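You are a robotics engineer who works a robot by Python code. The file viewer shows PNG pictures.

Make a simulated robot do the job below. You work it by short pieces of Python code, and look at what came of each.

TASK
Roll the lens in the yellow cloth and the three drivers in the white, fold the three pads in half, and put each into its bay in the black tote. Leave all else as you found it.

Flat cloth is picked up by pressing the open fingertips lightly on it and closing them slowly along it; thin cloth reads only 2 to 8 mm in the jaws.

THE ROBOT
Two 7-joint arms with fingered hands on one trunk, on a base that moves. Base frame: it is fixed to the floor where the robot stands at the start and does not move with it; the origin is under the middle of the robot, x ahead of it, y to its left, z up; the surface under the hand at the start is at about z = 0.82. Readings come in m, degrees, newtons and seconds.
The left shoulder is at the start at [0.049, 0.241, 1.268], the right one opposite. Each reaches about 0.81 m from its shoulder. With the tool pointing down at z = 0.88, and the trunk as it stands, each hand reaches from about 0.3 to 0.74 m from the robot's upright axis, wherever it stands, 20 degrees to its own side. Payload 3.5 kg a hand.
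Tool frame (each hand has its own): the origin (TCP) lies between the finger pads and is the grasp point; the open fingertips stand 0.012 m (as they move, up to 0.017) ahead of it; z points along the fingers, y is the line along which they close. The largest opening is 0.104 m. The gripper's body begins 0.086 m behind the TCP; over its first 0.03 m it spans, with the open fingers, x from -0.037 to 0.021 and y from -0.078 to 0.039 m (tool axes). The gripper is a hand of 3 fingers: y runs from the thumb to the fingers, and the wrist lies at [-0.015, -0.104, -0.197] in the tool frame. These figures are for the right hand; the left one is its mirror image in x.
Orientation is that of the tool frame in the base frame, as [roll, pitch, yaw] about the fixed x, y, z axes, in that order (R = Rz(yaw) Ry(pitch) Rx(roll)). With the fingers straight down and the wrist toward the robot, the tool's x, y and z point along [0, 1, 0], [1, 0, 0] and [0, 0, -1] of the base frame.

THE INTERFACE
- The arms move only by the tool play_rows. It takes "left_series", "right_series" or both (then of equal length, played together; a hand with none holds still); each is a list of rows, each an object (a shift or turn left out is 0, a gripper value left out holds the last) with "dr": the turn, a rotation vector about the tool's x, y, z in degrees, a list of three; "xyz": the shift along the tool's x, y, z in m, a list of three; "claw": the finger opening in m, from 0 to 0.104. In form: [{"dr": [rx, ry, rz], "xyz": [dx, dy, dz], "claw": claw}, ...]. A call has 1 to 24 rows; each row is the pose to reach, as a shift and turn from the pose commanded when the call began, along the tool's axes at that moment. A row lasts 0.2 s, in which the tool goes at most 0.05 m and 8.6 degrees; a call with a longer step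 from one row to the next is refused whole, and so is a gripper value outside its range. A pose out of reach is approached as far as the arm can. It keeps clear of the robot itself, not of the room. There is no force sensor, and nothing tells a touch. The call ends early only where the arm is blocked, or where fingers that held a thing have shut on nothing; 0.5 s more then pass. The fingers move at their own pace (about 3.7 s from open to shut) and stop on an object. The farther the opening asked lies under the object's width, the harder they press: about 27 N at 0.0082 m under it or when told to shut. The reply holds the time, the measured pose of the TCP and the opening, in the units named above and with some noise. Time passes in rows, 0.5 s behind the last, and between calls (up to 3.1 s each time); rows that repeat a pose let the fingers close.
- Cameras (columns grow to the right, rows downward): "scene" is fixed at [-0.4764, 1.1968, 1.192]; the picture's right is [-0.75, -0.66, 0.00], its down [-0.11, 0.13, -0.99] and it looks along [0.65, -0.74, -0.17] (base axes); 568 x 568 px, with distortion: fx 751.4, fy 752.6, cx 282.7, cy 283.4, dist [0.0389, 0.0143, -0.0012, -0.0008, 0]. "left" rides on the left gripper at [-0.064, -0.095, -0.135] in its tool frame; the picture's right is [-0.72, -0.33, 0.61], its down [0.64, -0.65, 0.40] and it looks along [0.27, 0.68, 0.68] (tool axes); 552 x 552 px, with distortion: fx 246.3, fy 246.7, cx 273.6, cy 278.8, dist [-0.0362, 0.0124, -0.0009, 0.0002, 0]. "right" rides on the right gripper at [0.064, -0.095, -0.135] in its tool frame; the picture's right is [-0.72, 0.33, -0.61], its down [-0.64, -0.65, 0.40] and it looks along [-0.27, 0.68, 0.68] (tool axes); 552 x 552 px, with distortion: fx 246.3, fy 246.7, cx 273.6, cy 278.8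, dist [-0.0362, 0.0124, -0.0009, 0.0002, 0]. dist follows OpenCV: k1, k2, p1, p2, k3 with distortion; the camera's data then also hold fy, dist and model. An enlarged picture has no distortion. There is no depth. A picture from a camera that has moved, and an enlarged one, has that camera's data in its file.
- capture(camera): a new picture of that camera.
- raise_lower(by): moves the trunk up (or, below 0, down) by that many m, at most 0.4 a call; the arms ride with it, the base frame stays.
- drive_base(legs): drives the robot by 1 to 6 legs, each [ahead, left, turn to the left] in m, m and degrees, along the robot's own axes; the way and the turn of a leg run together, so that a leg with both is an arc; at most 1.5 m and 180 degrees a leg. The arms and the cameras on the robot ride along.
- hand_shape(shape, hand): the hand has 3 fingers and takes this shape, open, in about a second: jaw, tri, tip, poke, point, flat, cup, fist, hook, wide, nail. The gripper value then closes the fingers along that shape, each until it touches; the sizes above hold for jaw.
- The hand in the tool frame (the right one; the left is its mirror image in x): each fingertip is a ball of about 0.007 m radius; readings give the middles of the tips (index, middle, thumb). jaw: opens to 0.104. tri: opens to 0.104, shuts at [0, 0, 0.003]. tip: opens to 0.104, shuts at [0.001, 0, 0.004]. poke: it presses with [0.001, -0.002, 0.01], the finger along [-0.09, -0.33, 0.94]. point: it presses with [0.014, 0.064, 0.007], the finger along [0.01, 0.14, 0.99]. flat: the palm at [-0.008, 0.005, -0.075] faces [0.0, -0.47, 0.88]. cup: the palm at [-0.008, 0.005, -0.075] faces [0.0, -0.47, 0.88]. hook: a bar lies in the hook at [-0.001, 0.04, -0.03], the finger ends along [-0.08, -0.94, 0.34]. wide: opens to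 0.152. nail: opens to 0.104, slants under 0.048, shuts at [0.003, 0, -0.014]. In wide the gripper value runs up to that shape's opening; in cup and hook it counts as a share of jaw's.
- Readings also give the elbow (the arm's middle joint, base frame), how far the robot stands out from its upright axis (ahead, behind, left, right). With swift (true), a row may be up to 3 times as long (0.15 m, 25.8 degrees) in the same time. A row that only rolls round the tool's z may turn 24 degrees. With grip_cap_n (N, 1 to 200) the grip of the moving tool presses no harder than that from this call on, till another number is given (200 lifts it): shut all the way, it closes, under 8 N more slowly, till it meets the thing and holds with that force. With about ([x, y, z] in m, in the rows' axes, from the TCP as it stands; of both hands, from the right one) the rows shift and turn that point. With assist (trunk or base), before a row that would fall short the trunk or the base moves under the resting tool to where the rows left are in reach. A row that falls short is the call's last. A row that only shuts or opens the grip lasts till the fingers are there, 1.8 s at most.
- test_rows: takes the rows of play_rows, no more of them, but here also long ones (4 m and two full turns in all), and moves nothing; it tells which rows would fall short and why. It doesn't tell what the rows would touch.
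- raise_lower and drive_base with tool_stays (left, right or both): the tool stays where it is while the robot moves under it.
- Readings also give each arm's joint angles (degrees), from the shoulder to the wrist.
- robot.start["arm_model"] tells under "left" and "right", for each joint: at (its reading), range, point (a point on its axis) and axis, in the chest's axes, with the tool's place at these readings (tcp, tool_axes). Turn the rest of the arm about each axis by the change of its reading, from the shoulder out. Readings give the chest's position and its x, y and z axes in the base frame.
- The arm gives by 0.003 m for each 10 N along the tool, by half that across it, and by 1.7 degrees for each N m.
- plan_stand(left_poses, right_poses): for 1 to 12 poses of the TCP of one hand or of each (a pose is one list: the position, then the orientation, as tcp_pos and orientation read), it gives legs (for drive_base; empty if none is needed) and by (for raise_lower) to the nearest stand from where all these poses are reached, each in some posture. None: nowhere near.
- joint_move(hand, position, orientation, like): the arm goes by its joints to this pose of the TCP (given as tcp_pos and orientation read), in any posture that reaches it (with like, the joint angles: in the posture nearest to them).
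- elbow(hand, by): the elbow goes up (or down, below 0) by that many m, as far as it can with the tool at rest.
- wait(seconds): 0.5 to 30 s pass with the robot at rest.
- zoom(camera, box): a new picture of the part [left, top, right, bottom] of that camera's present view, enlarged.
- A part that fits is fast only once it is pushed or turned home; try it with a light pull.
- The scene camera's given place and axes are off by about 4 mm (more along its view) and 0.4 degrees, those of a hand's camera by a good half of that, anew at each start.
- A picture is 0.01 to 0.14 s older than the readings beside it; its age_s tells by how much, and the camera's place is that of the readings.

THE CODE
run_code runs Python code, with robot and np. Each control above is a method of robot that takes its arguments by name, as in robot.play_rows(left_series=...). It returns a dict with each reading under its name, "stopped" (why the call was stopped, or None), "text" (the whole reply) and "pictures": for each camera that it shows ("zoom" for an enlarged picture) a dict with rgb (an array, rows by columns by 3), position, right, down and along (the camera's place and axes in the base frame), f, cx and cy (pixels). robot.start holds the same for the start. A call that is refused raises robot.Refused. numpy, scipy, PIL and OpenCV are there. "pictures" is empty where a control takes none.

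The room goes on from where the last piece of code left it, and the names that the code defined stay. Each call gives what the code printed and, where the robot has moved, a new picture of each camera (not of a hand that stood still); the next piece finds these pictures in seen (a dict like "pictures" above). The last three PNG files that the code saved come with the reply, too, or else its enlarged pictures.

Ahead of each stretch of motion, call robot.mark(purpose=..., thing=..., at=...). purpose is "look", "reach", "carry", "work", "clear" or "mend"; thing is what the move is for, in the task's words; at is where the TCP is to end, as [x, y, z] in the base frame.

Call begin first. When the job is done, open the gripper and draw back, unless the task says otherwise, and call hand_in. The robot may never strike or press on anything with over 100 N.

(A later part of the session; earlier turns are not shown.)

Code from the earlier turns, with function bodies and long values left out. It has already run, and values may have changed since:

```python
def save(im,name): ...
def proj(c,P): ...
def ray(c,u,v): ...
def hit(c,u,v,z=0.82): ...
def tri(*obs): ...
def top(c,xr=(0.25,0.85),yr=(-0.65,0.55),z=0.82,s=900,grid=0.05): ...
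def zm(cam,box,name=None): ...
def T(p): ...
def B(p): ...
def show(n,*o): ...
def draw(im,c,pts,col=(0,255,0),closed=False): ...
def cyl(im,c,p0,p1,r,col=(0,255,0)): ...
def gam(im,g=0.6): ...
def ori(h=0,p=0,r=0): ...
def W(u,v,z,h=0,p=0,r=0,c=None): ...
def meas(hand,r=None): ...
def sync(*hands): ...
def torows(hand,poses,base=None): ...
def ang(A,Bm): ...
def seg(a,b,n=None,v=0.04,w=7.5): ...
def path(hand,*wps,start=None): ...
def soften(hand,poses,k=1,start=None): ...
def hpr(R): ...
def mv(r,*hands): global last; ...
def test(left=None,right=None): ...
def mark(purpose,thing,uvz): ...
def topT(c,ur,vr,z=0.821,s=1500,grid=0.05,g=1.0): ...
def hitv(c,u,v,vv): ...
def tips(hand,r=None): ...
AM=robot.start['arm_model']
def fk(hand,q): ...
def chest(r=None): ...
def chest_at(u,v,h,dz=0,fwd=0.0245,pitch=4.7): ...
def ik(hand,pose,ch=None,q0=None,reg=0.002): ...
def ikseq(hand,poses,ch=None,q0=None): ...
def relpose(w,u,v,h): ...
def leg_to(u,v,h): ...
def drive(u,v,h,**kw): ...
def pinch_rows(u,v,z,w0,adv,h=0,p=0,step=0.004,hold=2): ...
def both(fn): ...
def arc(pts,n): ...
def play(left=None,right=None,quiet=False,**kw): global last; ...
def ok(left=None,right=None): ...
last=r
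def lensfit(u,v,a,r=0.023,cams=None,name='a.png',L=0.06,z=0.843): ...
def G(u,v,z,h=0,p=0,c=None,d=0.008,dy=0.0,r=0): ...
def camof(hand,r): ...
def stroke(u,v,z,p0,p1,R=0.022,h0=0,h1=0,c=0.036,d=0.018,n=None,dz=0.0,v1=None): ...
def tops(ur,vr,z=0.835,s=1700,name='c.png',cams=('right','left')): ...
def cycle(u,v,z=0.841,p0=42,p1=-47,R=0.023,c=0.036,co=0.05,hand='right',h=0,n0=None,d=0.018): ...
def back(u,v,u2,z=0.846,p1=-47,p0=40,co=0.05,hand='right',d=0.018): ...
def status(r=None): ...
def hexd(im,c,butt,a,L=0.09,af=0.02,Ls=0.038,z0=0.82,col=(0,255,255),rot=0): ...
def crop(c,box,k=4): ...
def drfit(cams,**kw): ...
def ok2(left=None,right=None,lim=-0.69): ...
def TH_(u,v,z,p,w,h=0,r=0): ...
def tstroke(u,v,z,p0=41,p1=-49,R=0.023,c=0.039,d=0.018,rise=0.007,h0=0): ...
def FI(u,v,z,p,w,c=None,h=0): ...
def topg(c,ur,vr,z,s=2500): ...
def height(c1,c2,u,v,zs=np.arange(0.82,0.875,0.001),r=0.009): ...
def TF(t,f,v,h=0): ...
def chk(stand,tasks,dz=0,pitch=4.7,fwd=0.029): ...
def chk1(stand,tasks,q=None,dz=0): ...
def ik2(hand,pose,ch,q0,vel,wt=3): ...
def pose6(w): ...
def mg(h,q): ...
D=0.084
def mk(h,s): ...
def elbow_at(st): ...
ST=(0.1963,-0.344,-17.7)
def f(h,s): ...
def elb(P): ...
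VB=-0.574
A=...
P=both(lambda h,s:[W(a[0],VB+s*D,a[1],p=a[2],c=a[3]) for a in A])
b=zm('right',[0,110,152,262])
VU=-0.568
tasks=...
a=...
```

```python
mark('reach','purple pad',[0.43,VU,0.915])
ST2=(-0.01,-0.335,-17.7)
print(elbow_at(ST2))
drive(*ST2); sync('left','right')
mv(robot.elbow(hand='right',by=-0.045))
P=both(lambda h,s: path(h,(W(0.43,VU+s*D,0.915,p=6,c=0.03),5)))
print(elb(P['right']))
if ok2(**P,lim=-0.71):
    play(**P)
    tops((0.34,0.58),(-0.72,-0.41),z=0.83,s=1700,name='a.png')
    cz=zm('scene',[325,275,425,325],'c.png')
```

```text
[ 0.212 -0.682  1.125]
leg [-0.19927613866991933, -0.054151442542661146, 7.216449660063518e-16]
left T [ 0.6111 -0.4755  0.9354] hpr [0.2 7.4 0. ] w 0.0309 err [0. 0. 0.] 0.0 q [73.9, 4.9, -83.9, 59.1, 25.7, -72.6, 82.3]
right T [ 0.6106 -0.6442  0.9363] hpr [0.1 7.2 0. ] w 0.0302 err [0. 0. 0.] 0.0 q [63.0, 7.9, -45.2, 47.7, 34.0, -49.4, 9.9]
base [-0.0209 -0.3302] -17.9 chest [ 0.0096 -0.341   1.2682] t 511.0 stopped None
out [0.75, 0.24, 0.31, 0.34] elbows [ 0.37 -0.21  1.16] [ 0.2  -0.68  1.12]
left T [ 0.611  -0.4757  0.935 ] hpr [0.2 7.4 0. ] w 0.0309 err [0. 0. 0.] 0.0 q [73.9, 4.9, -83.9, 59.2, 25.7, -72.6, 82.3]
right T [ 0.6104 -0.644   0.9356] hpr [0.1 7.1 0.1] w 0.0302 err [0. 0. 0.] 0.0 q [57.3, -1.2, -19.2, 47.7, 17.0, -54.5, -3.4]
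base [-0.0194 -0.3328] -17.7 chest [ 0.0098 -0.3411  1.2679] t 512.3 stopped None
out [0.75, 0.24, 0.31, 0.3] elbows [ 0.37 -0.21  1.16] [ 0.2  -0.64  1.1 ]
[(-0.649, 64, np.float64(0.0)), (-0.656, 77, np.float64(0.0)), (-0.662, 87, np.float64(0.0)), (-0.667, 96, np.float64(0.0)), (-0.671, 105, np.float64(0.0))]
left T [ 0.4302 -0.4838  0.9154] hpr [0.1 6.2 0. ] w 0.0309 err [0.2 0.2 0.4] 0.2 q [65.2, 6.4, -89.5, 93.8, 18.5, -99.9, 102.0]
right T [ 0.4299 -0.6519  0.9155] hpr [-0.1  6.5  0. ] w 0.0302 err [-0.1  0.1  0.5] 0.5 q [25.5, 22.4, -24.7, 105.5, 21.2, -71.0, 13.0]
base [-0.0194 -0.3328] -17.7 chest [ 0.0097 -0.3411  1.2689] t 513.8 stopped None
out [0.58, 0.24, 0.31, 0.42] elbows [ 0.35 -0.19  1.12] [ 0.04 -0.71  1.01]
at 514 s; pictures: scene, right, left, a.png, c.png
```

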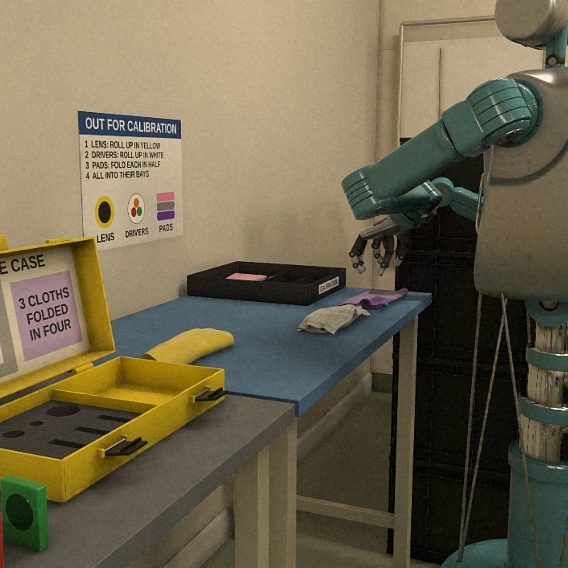

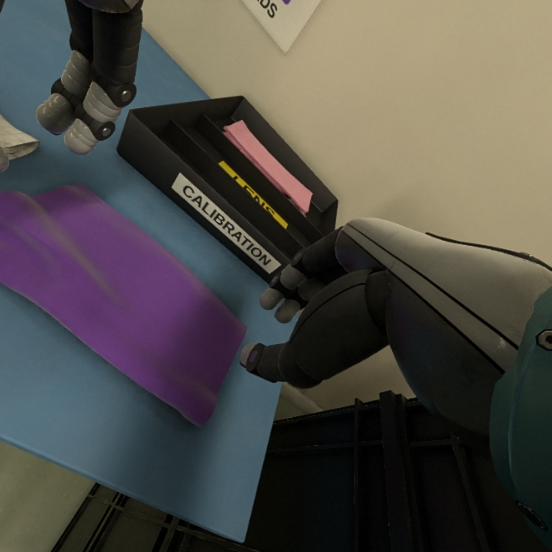

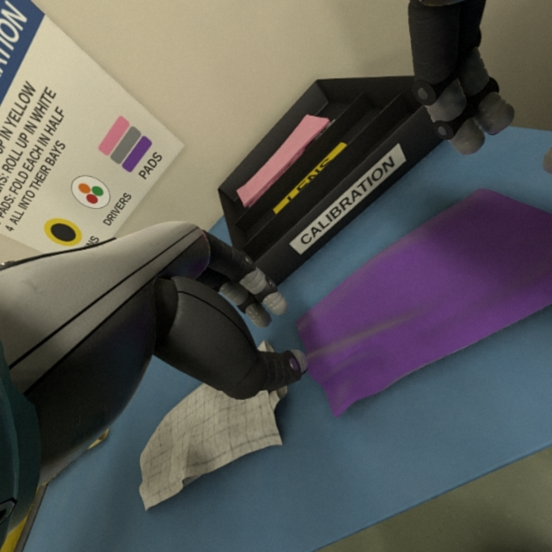

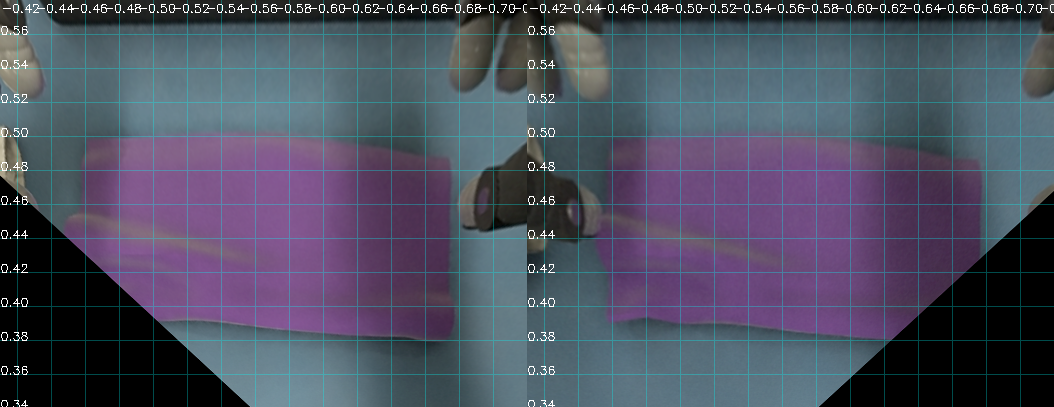

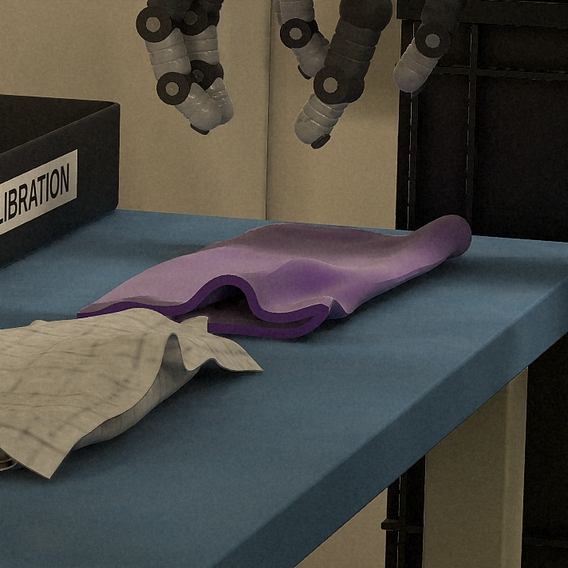

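```python
mv(robot.elbow(hand='right',by=-0.025))
mark('reach','purple pad',[0.40,VU,0.837])
def f(h,s):
    v=VU+s*D
    t0,f0,t1,f1=((0.378,0.8285),(0.428,0.836),(0.397,0.829),(0.4125,0.8335)) if s>0 else ((0.365,0.8285),(0.411,0.838),(0.385,0.829),(0.4005,0.8335))
    up=lambda p,d:(p[0],p[1]+d)
    a=TF(up(t0,0.018),up(f0,0.018),v); b=TF(t0,f0,v)
    o=path(h,(a,3),(b,2))
    for k in np.linspace(0,1,8)[1:]:
        o.append(TF(np.array(t0)*(1-k)+np.array(t1)*k,np.array(f0)*(1-k)+np.array(f1)*k,v))
    u=(t1[0]+f1[0])/2-0.001
    e=W(u,v,0.8355,p=16,c=0)
    return o+[e,e,W(u,v,0.843,p=15,c=0),W(u+0.004,v,0.865,p=13,c=0)]
P=both(f); print(elb(P['right']))
if ok2(**P,lim=-0.70):
    play(**P,grip_cap_n=25)
    a=zm('left',[200,220,380,400]); b=zm('right',[170,220,350,400])
    save(np.hstack([gam(a['rgb'],0.7),gam(b['rgb'],0.7)]),'a.png')
    cz=zm('scene',[325,262,425,325],'c.png')
```

```text
left T [ 0.4303 -0.4839  0.9148] hpr [0.1 6.  0.1] w 0.0309 err [0. 0. 0.] 0.0 q [65.3, 6.3, -89.4, 93.8, 18.7, -100.0, 101.9]
right T [ 0.4303 -0.652   0.9151] hpr [-0.1  6.2 -0.2] w 0.0302 err [0. 0. 0.] 0.0 q [21.9, 11.9, -14.3, 105.4, 16.3, -75.3, 1.2]
base [-0.0193 -0.3329] -17.7 chest [ 0.01   -0.3411  1.2682] t 514.8 stopped None
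out [0.58, 0.24, 0.31, 0.36] elbows [ 0.36 -0.19  1.12] [ 0.05 -0.66  0.99]
[(-0.661, 107, np.float64(0.0)), (-0.658, 108, np.float64(0.0)), (-0.654, 108, np.float64(0.0)), (-0.653, 107, np.float64(0.0)), (-0.652, 105, np.float64(0.0)), (-0.651, 105, np.float64(0.0)), (-0.651, 105, np.float64(0.0)), (-0.651, 105, np.float64(0.0)), (-0.65, 104, np.float64(0.0)), (-0.65, 104, np.float64(0.0)), (-0.649, 104, np.float64(0.0)), (-0.648, 104, np.float64(0.0)), (-0.65, 104, np.float64(0.0)), (-0.65, 104, np.float64(0.0)), (-0.651, 105, np.float64(0.0)), (-0.655, 108, np.float64(0.0))]
left T [ 0.4071 -0.4841  0.8653] hpr [ 0.  13.1 -0.1] w 0.0 err [-0.6 -0.1  0.3] 0.1 q [59.6, 3.2, -97.9, 90.3, 7.4, -99.7, 109.3]
right T [ 0.3964 -0.6523  0.8653] hpr [-0.1 13.1  0.1] w 0.0043 err [ 0.7 -0.3  0.3] 0.2 q [8.0, 14.6, -12.7, 108.3, 16.3, -57.6, -0.6]
base [-0.0193 -0.3328] -17.7 chest [ 0.0098 -0.341   1.2687] t 519.1 stopped None
out [0.54, 0.24, 0.3, 0.37] elbows [ 0.33 -0.2   1.09] [-0.02 -0.66  0.98]
at 519 s; pictures: scene, right, left, a.png, c.png
```

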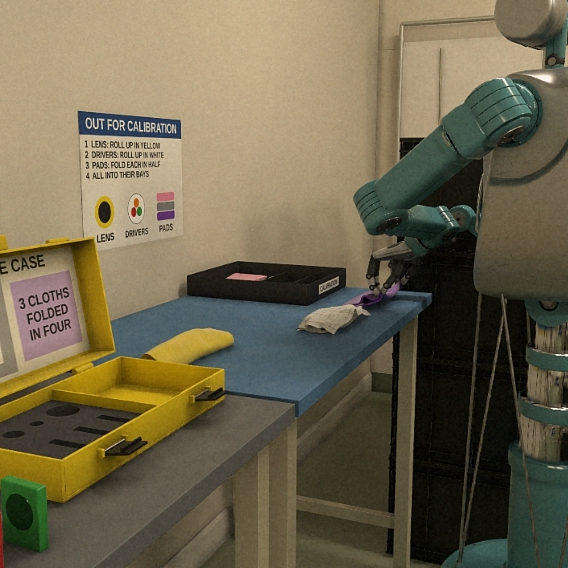

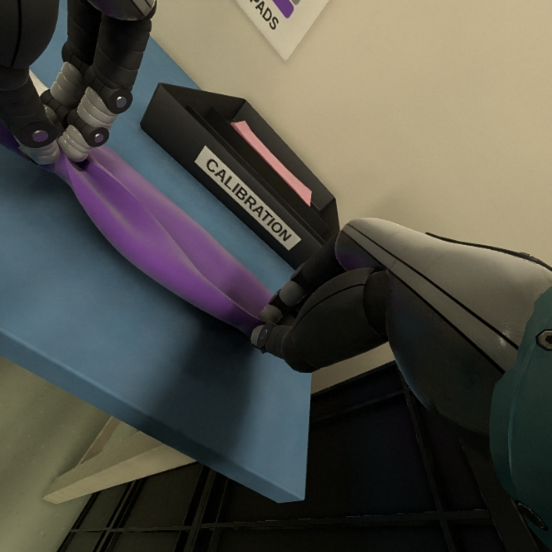

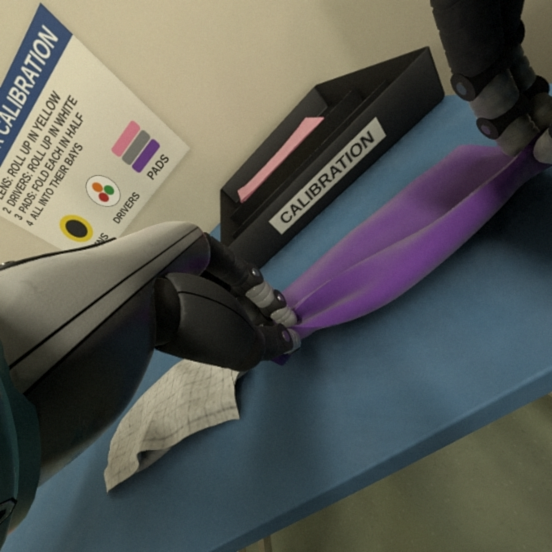

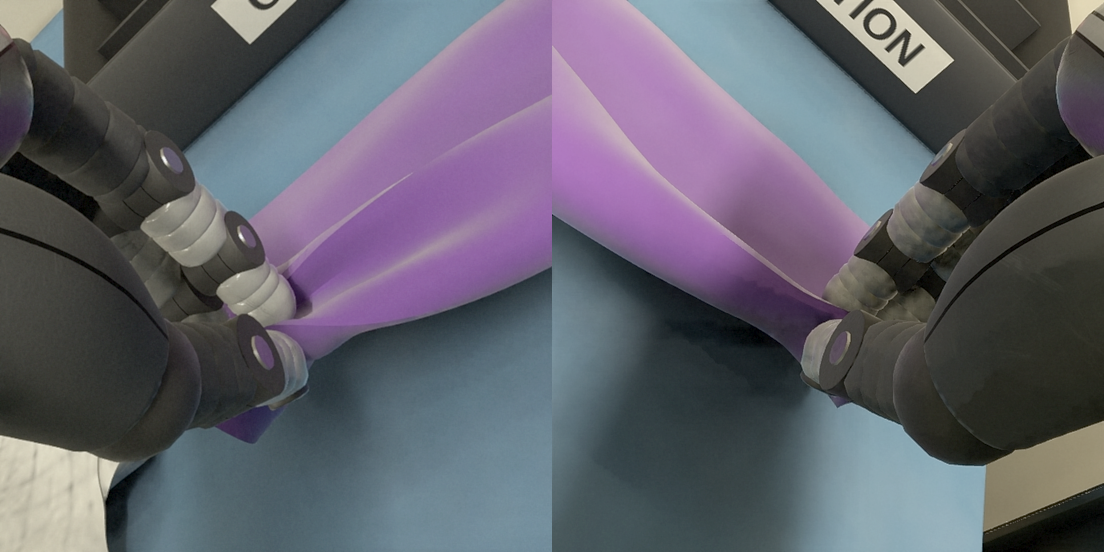

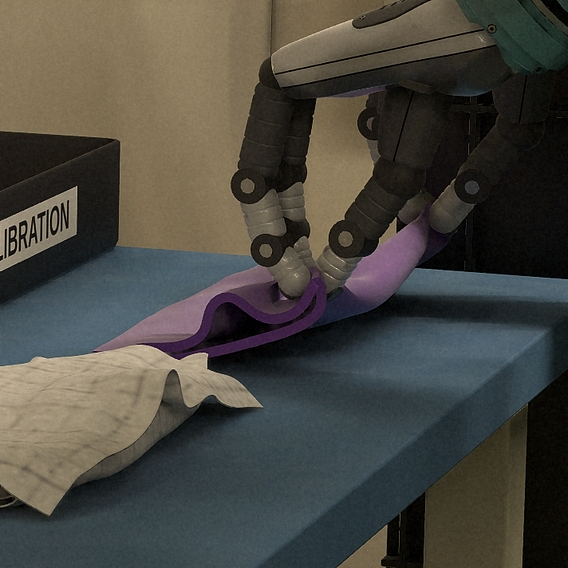

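```python
mark('carry','purple pad',[0.61,VU,1.012])
def f(h,s):
    du=0.006*s
    o=path(h,(W(0.435+du,VU+s*D,0.925,p=13,c=0),3),(W(0.48+du/2,VU+s*D,0.995,p=13,c=0),3),(W(0.61,VU+s*D,1.012,p=13,c=0),4))
    return soften(h,o,k=2)
P=both(f); print(elb(P['right']))
if ok2(**P,lim=-0.70):
    play(**P)
    cz=zm('scene',[275,205,375,305],'c.png')
    tops((0.50,0.80),(-0.76,-0.38),z=0.9,s=1500,name='a.png')
```

```text
[(-0.659, 109, np.float64(0.0)), (-0.661, 109, np.float64(0.0)), (-0.664, 109, np.float64(0.0)), (-0.666, 108, np.float64(0.0)), (-0.668, 106, np.float64(0.0)), (-0.667, 102, np.float64(0.0)), (-0.665, 95, np.float64(0.0)), (-0.661, 86, np.float64(0.0)), (-0.656, 76, np.float64(0.0)), (-0.65, 63, np.float64(0.0))]
left T [ 0.6101 -0.4841  1.0122] hpr [ 0. 13.  0.] w 0.0 err [ 0.1 -0.1  0.2] 0.0 q [79.0, 6.6, -81.9, 68.7, 23.8, -81.4, 82.7]
right T [ 0.6109 -0.6518  1.0116] hpr [-0.1 12.9  0.1] w 0.0043 err [ 0.9  0.2 -0.4] 0.2 q [60.1, 9.3, -33.3, 62.9, 26.9, -58.7, 8.7]
base [-0.0193 -0.3328] -17.7 chest [ 0.0097 -0.341   1.2689] t 521.6 stopped None
out [0.74, 0.24, 0.32, 0.35] elbows [ 0.38 -0.2   1.19] [ 0.19 -0.69  1.12]
at 524 s; pictures: scene, right, left, c.png, a.png
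```

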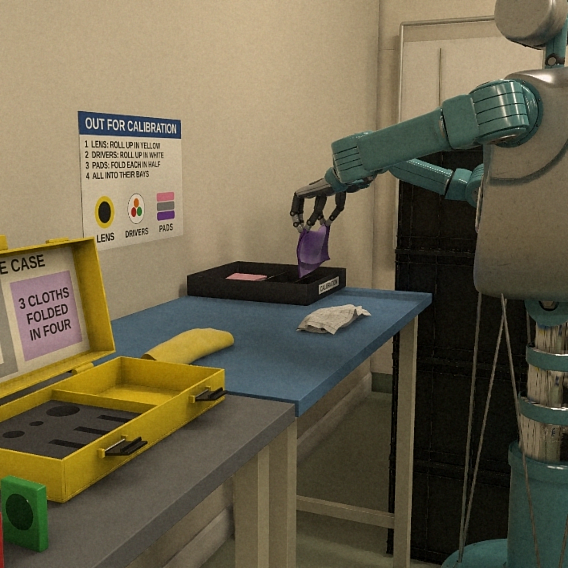

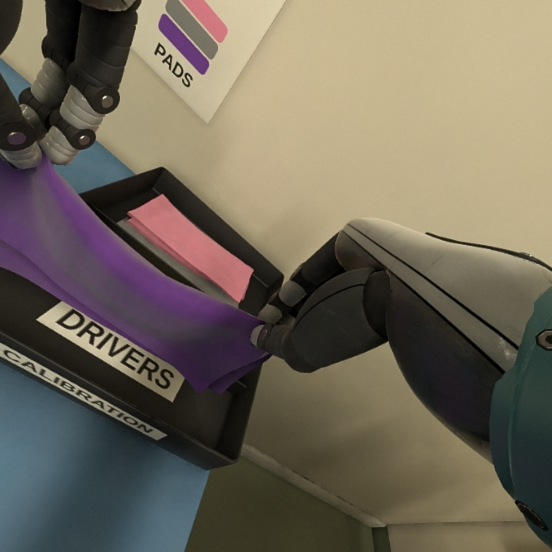

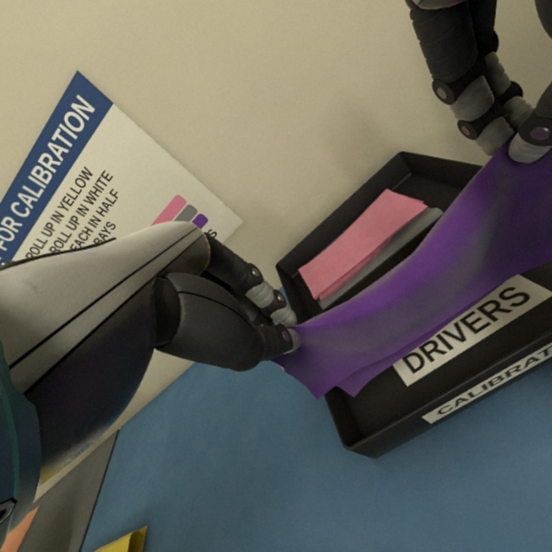

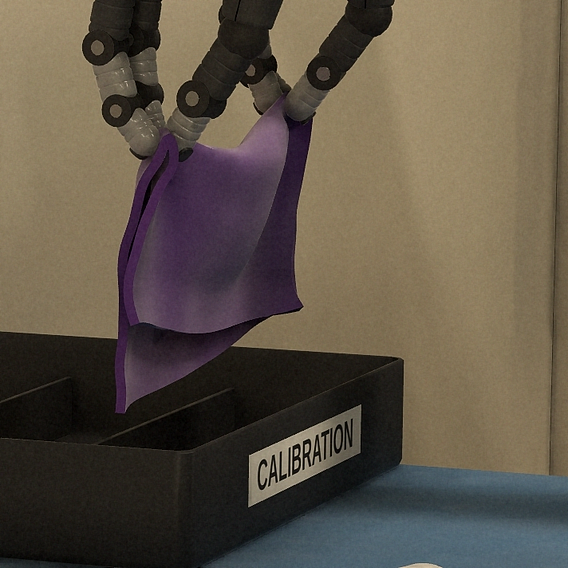

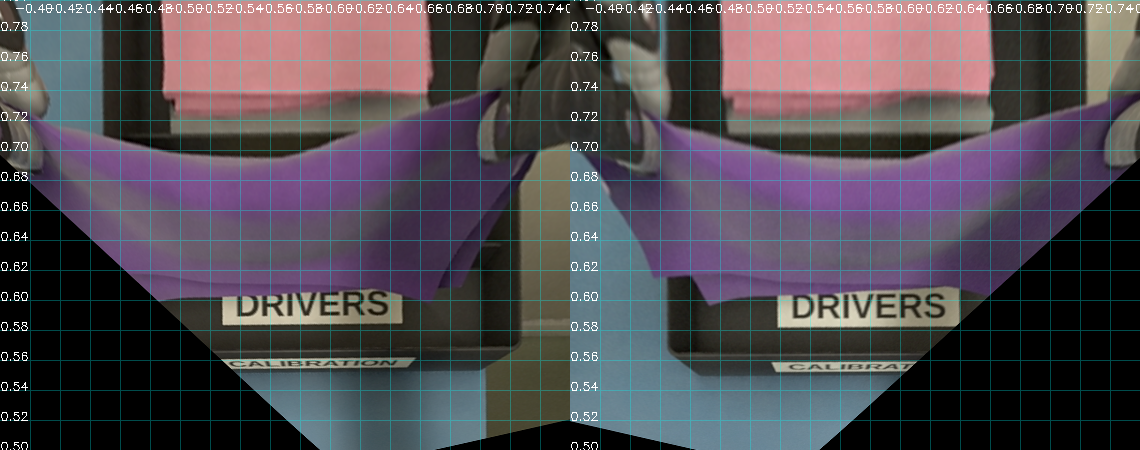

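```python
mv(robot.elbow(hand='right',by=-0.025))
print(elbow_at(ST))
drive(0.195,-0.346,-17.5); sync('left','right')
VB=-0.574
P=both(lambda h,s: path(h,(W(0.792,VB+s*D,0.986,p=-7,c=0),4)))
print(elb(P['right']))
if ok2(**P,lim=-0.705):
    play(**P)
    cz=zm('scene',[215,205,315,305],'c.png')
    tops((0.68,0.96),(-0.78,-0.40),z=0.87,s=1500,name='a.png')
```

```text
left T [ 0.6097 -0.4841  1.012 ] hpr [ 0.  13.1  0. ] w 0.0 err [0. 0. 0.] 0.0 q [79.0, 6.7, -82.0, 69.0, 23.6, -81.4, 82.9]
right T [ 0.6113 -0.6518  1.0115] hpr [-0.1 13.1  0.2] w 0.0042 err [0. 0. 0.] 0.0 q [57.4, 4.5, -23.4, 62.8, 20.9, -60.8, 2.3]
base [-0.0193 -0.3328] -17.7 chest [ 0.0096 -0.3412  1.2689] t 525.0 stopped None
out [0.74, 0.24, 0.32, 0.32] elbows [ 0.38 -0.2   1.19] [ 0.19 -0.67  1.1 ]
[ 0.41  -0.677  1.105]
leg [0.20824578379623776, 0.052240241559787286, 0.2]
left T [ 0.8295 -0.4953  1.0114] hpr [ 0.3 13.1  0. ] w 0.0 err [0. 0. 0.] 0.0 q [79.0, 6.7, -82.0, 69.0, 23.6, -81.4, 82.9]
right T [ 0.8321 -0.6631  1.0107] hpr [ 0.2 13.1  0.1] w 0.0042 err [0. 0. 0.] 0.0 q [57.4, 4.5, -23.5, 62.9, 20.8, -60.8, 2.4]
base [ 0.1981 -0.3459] -17.3 chest [ 0.2289 -0.3556  1.2688] t 527.4 stopped None
out [0.74, 0.24, 0.32, 0.32] elbows [ 0.6  -0.21  1.19] [ 0.42 -0.68  1.1 ]
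[(-0.678, 61, np.float64(0.0)), (-0.677, 58, np.float64(0.0)), (-0.674, 55, np.float64(0.0)), (-0.67, 51, np.float64(0.0))]
left T [ 0.7921 -0.4903  0.9866] hpr [-0.1 -7.   0. ] w 0.0 err [ 0.1 -0.3  0.6] 0.1 q [77.7, 5.2, -74.2, 62.3, 40.0, -84.3, 71.7]
right T [ 0.7906 -0.6574  0.9859] hpr [ 0.1 -6.8 -0.1] w 0.0041 err [-1.4  0.6 -0.1] 0.2 q [64.1, 2.0, -25.4, 52.5, 22.7, -77.3, 1.9]
base [ 0.1986 -0.3459] -17.3 chest [ 0.2287 -0.3555  1.2689] t 530.5 stopped None
out [0.71, 0.24, 0.31, 0.3] elbows [ 0.6  -0.22  1.19] [ 0.44 -0.67  1.14]
at 531 s; pictures: scene, right, left, c.png, a.png
```

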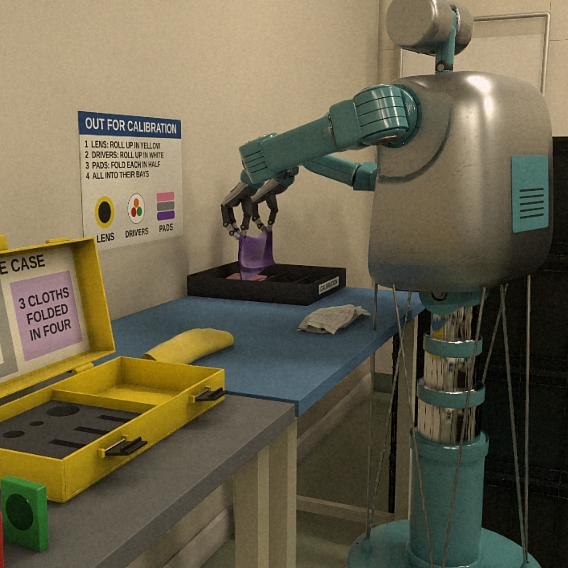

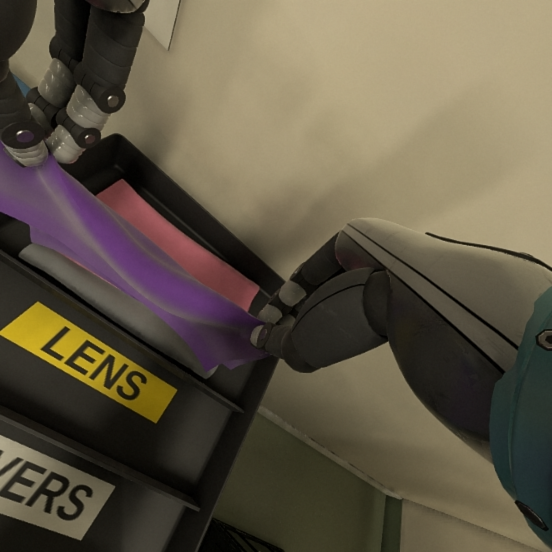

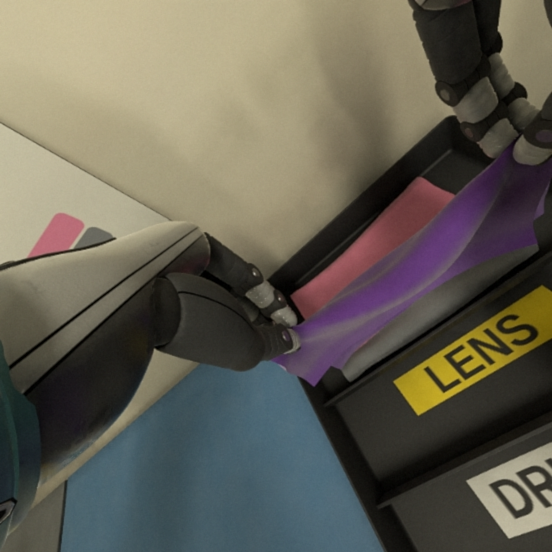

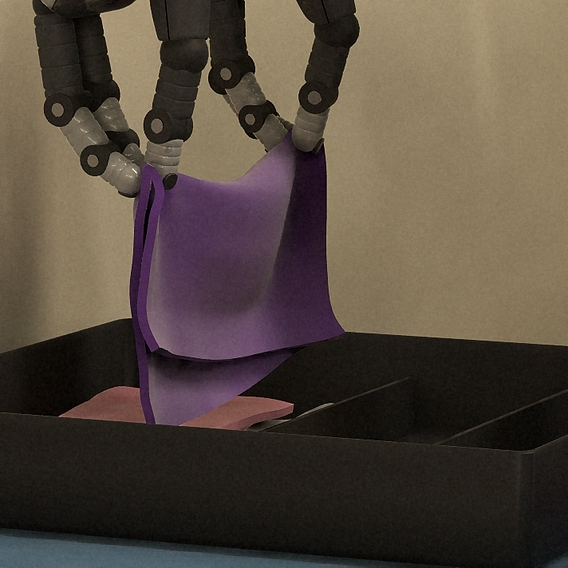

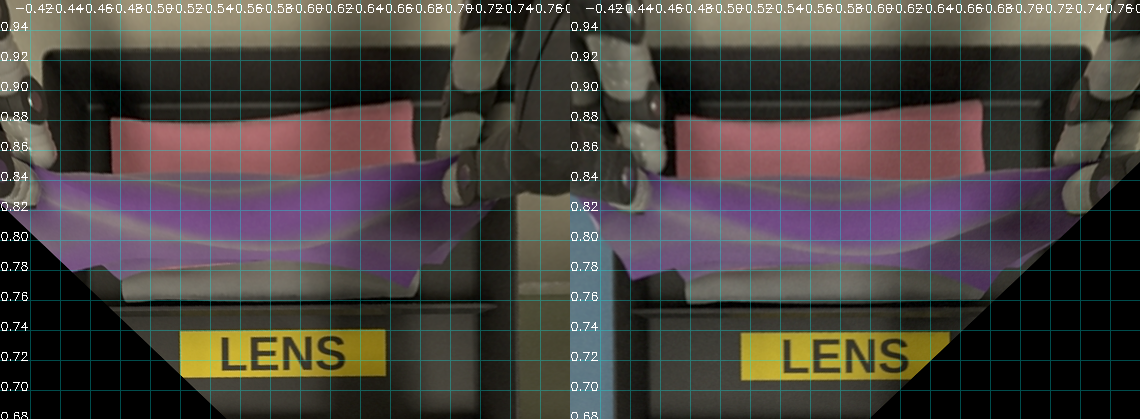

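```python
A=[(0.802,0.977,-7),(0.807,0.966,-6),(0.810,0.955,-5),(0.812,0.944,-3),(0.818,0.933,1),(0.827,0.921,6),(0.837,0.909,11),(0.846,0.898,16),(0.854,0.888,20)]
P=both(lambda h,s:[W(a[0],VB+s*D,a[1],p=a[2]) for a in A])
if ok2(**P,lim=-0.71): play(**P)
cz=zm('scene',[195,230,285,305],'c.png')
tops((0.72,0.96),(-0.78,-0.40),z=0.855,s=1500,name='a.png')
```

```text
left T [ 0.8542 -0.4904  0.8885] hpr [-0.  19.8  0. ] w 0.0 err [ 0.2 -0.4  0.5] 0.2 q [67.7, 0.0, -89.1, 48.1, 7.8, -63.1, 93.6]
right T [ 0.8526 -0.6582  0.8885] hpr [ 0.2 20.1 -0.1] w 0.0036 err [-1.4 -0.2  0.5] 0.2 q [53.5, 0.1, -24.5, 39.0, 22.7, -28.3, -5.3]
base [ 0.1986 -0.3459] -17.3 chest [ 0.229  -0.3556  1.2687] t 533.0 stopped None
out [0.76, 0.24, 0.29, 0.3] elbows [ 0.57 -0.24  1.13] [ 0.41 -0.65  1.09]
at 533 s; pictures: scene, right, left, c.png, a.png
```

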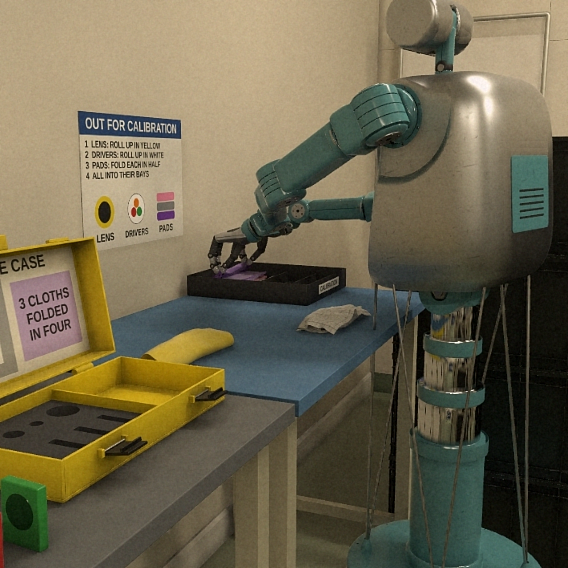

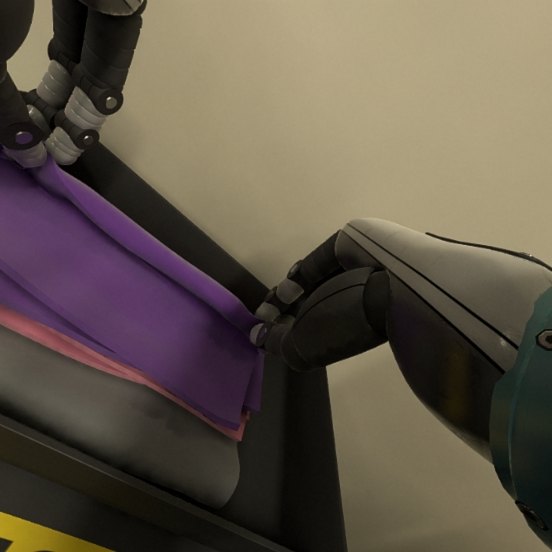

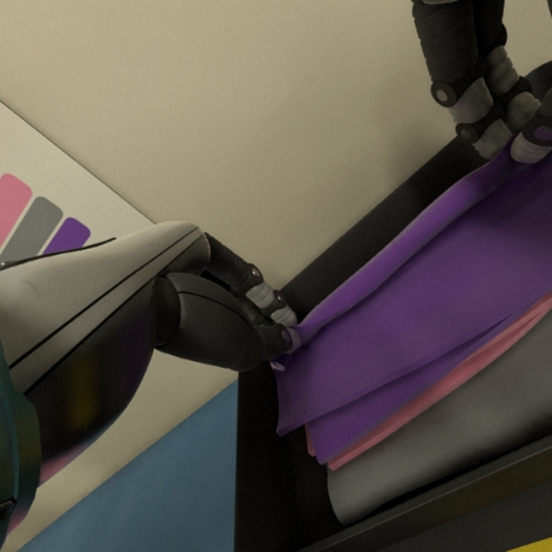

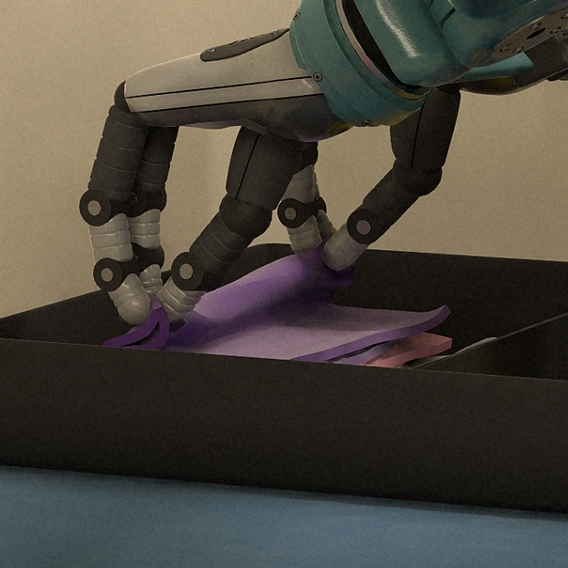

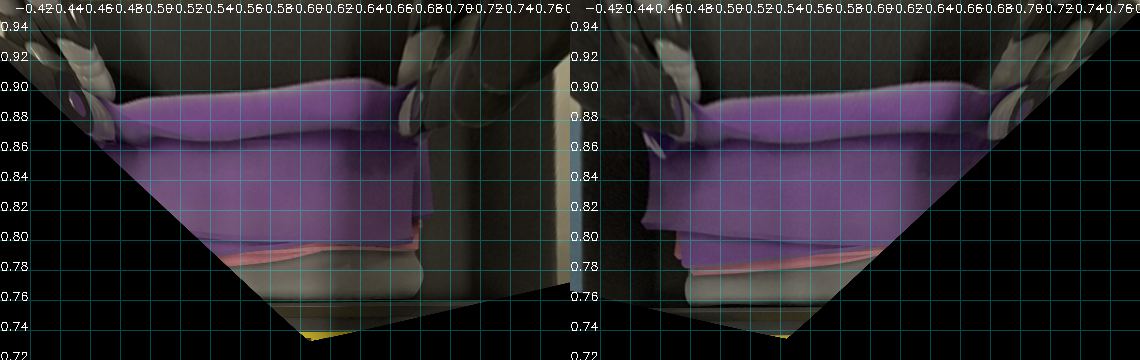

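```python
mark('work','purple pad',[0.847,VB,0.886])
P=dict(left=path('left',(W(0.834,VB+D-0.002,0.885,h=8,p=18,c=0),4)),right=path('right',(W(0.861,VB-D-0.001,0.887,h=8,p=23,c=0),4)))
if ok2(**P,lim=-0.71): play(**P)
cz=zm('scene',[195,230,285,305],'c.png')
tops((0.72,0.96),(-0.78,-0.40),z=0.858,s=1500,name='a.png')
```

```text
left T [ 0.8337 -0.4916  0.8855] hpr [ 8.  18.   0.1] w 0.0 err [-0.3  0.4  0.5] 0.1 q [66.7, -4.3, -87.2, 45.4, 8.4, -71.2, 96.4]
right T [ 0.8602 -0.6588  0.8869] hpr [ 8.1 22.8 -0.1] w 0.0036 err [-0.8  0.2 -0.1] 0.2 q [58.9, 0.4, -26.7, 26.3, 55.4, -22.6, -38.6]
base [ 0.1987 -0.3458] -17.3 chest [ 0.229  -0.3553  1.2686] t 534.4 stopped None
out [0.76, 0.24, 0.3, 0.3] elbows [ 0.56 -0.26  1.13] [ 0.43 -0.66  1.11]
at 534 s; pictures: scene, right, left, c.png, a.png
```

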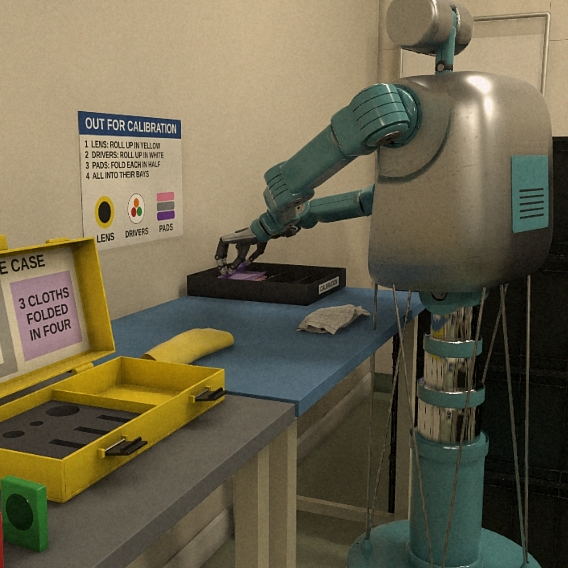

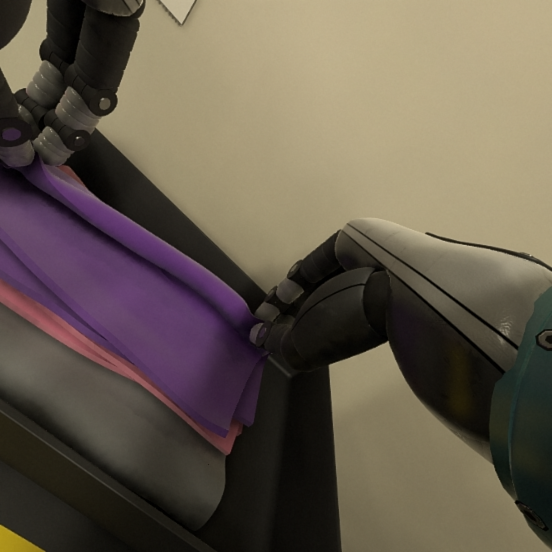

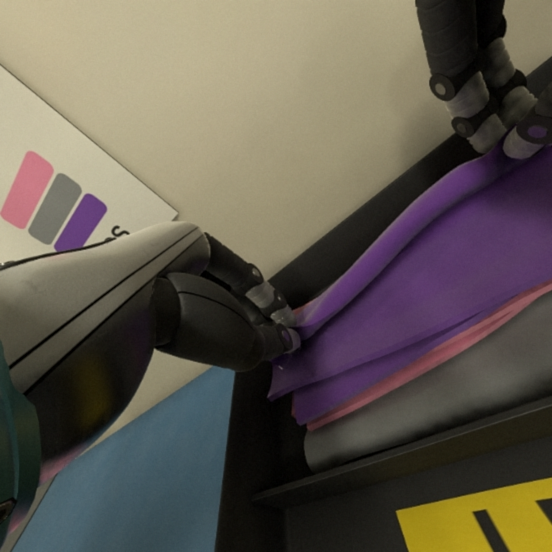

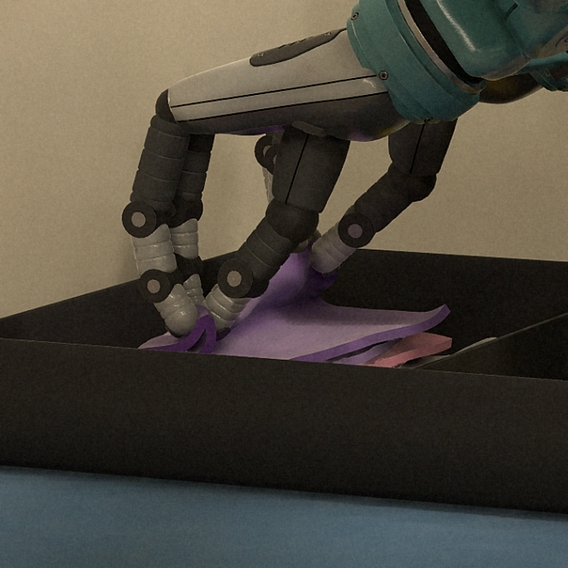

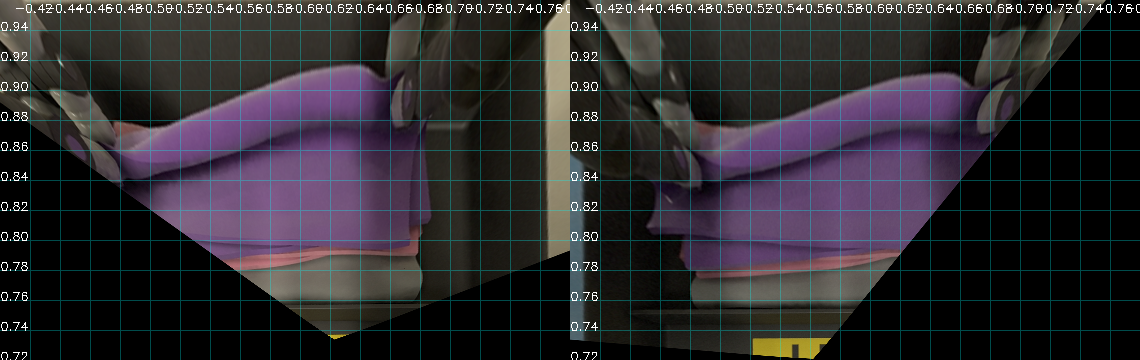

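```python
mark('clear','purple pad',[0.825,VB,0.94])
A=[(0.866,0.884,26,0.010),(0.868,0.884,27,0.015),(0.868,0.886,27,0.021),(0.866,0.893,25,0.026),(0.859,0.907,20,0.030),(0.845,0.925,14,0.03),(0.825,0.94,7,0.03)]
P=both(lambda h,s:path(h,(W(0.864,VB+s*D,0.886,p=24,c=0),3))+[W(a[0],VB+s*D,a[1],p=a[2],c=a[3]) for a in A])
if ok2(**P,lim=-0.722): play(**P)
cz=zm('scene',[195,240,285,305],'c.png')
tops((0.72,0.96),(-0.78,-0.40),z=0.858,s=1500,name='a.png')
a=zm('left',[250,290,400,440]); b=zm('right',[150,290,300,440])
save(np.hstack([gam(a['rgb'],0.6),gam(b['rgb'],0.6)]),'b.png')
```

```text
left T [ 0.8248 -0.4898  0.9408] hpr [0.1 7.1 0. ] w 0.0273 err [-0.2  0.2  0.8] 0.1 q [73.3, 5.1, -82.2, 60.9, 24.8, -74.3, 81.4]
right T [ 0.8227 -0.6576  0.9407] hpr [-0.1  7.1  0.1] w 0.0281 err [-2.3  0.4  0.7] 0.2 q [56.2, 2.5, -25.2, 53.1, 20.4, -56.4, 1.4]
base [ 0.1986 -0.3459] -17.3 chest [ 0.2288 -0.3555  1.2687] t 536.9 stopped None
out [0.75, 0.24, 0.31, 0.31] elbows [ 0.59 -0.22  1.16] [ 0.42 -0.67  1.1 ]
at 537 s; pictures: scene, right, left, c.png, a.png, b.png
```

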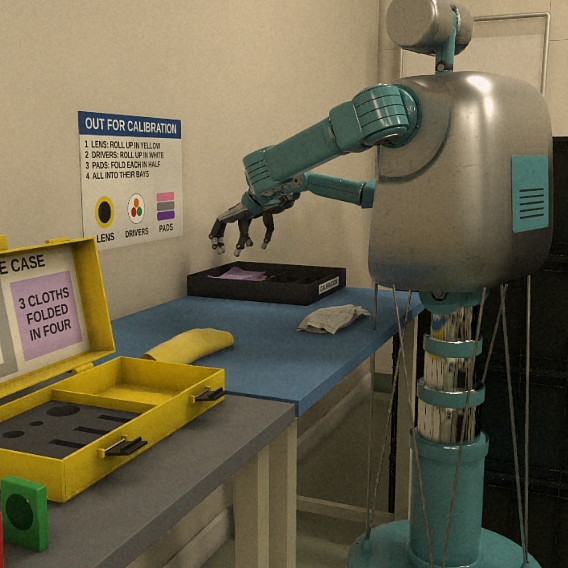

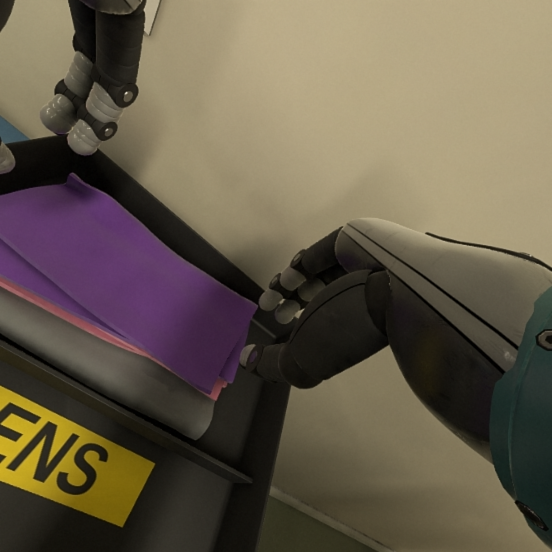

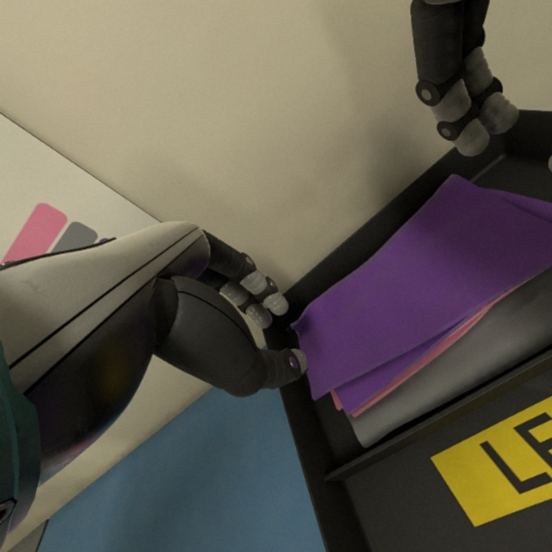

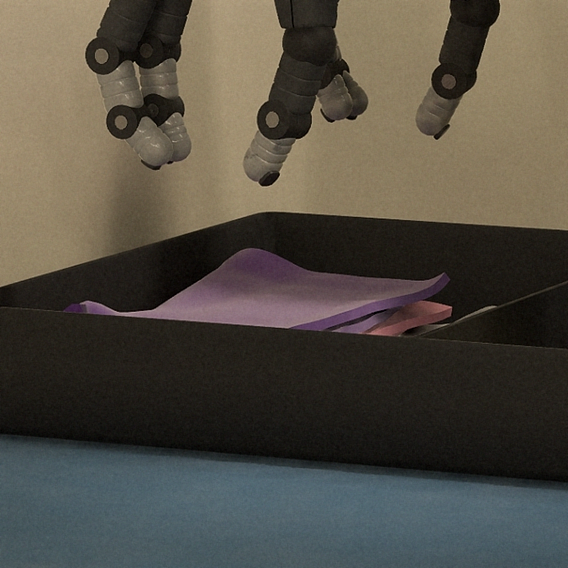

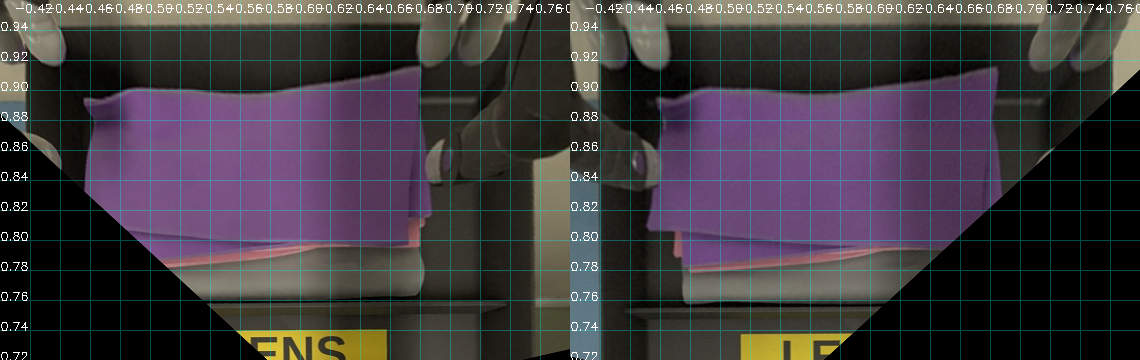

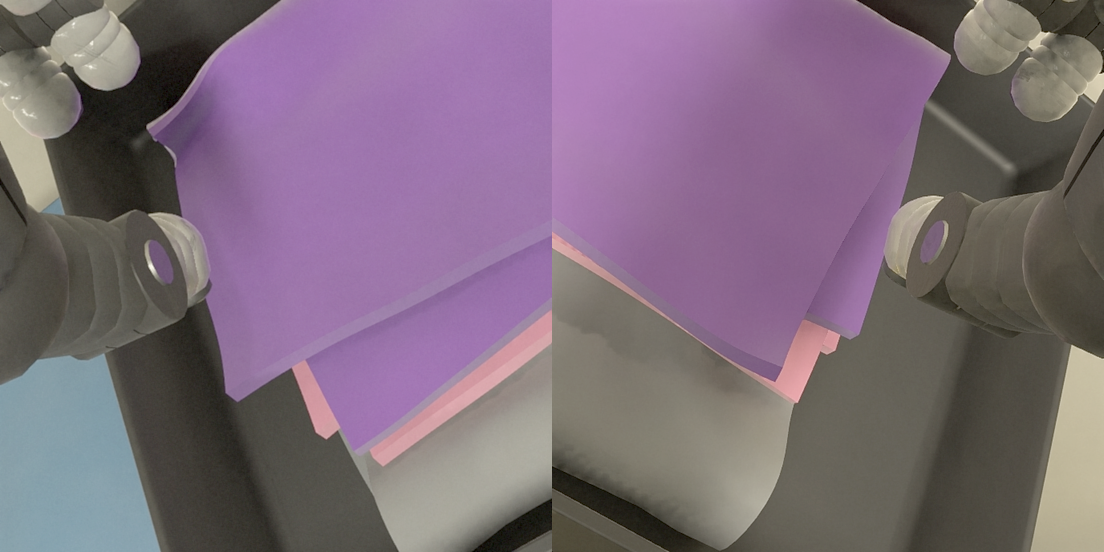

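```python
mark('work','purple pad',[0.825,-0.59,0.864])
def f(h,s):
    a,d=(np.array([0.838,-0.488]),np.array([-0.023,-0.017])) if s>0 else (np.array([0.824,-0.648]),np.array([0.014,-0.018]))
    w=0.008; z=0.8645
    o=path(h,(W(a[0],a[1],z+0.014,p=16,c=w),4))
    o=[(p,R,max(w,0.028-0.0055*(i+1))) for i,(p,R,c) in enumerate(o)]
    o+=[W(a[0],a[1],z+0.002,p=16,c=w),W(a[0],a[1],z,p=16,c=w)]
    o+=[W(*(a+k*d),z,h=8*k,p=16,c=w) for k in(0.25,0.5,0.75,1,1)]
    o+=[W(*(a+d),z+0.014,h=8,p=16,c=w)]
    o2=path(h,(W(0.815,VB-0.005+s*D,0.94,p=5,c=0.03),4),start=o[-1])
    return o+[(p,R,w+0.0055*(i+1)) for i,(p,R,c) in enumerate(o2)]
P=both(f)
if ok2(**P,lim=-0.70): play(**P)
cz=zm('scene',[195,240,285,305],'c.png')
tops((0.72,0.96),(-0.78,-0.40),z=0.858,s=1500,name='a.png')
a=zm('left',[250,280,400,430]); b=zm('right',[150,280,300,430])
save(np.hstack([gam(a['rgb'],0.6),gam(b['rgb'],0.6)]),'b.png')
```

```text
left T [ 0.8156 -0.4949  0.9405] hpr [-0.1  5.1  0. ] w 0.03 err [0.6 0.1 0.5] 0.1 q [72.5, 4.2, -79.9, 60.8, 25.3, -75.7, 79.7]
right T [ 0.8133 -0.6628  0.941 ] hpr [-0.1  4.9  0. ] w 0.0288 err [-1.7  0.2  1. ] 0.1 q [57.0, 5.2, -29.3, 54.5, 23.8, -58.8, 3.6]
base [ 0.1986 -0.3459] -17.3 chest [ 0.2288 -0.3554  1.269 ] t 540.8 stopped None
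out [0.74, 0.24, 0.3, 0.32] elbows [ 0.59 -0.22  1.16] [ 0.41 -0.68  1.1 ]
at 541 s; pictures: scene, right, left, c.png, a.png, b.png
```

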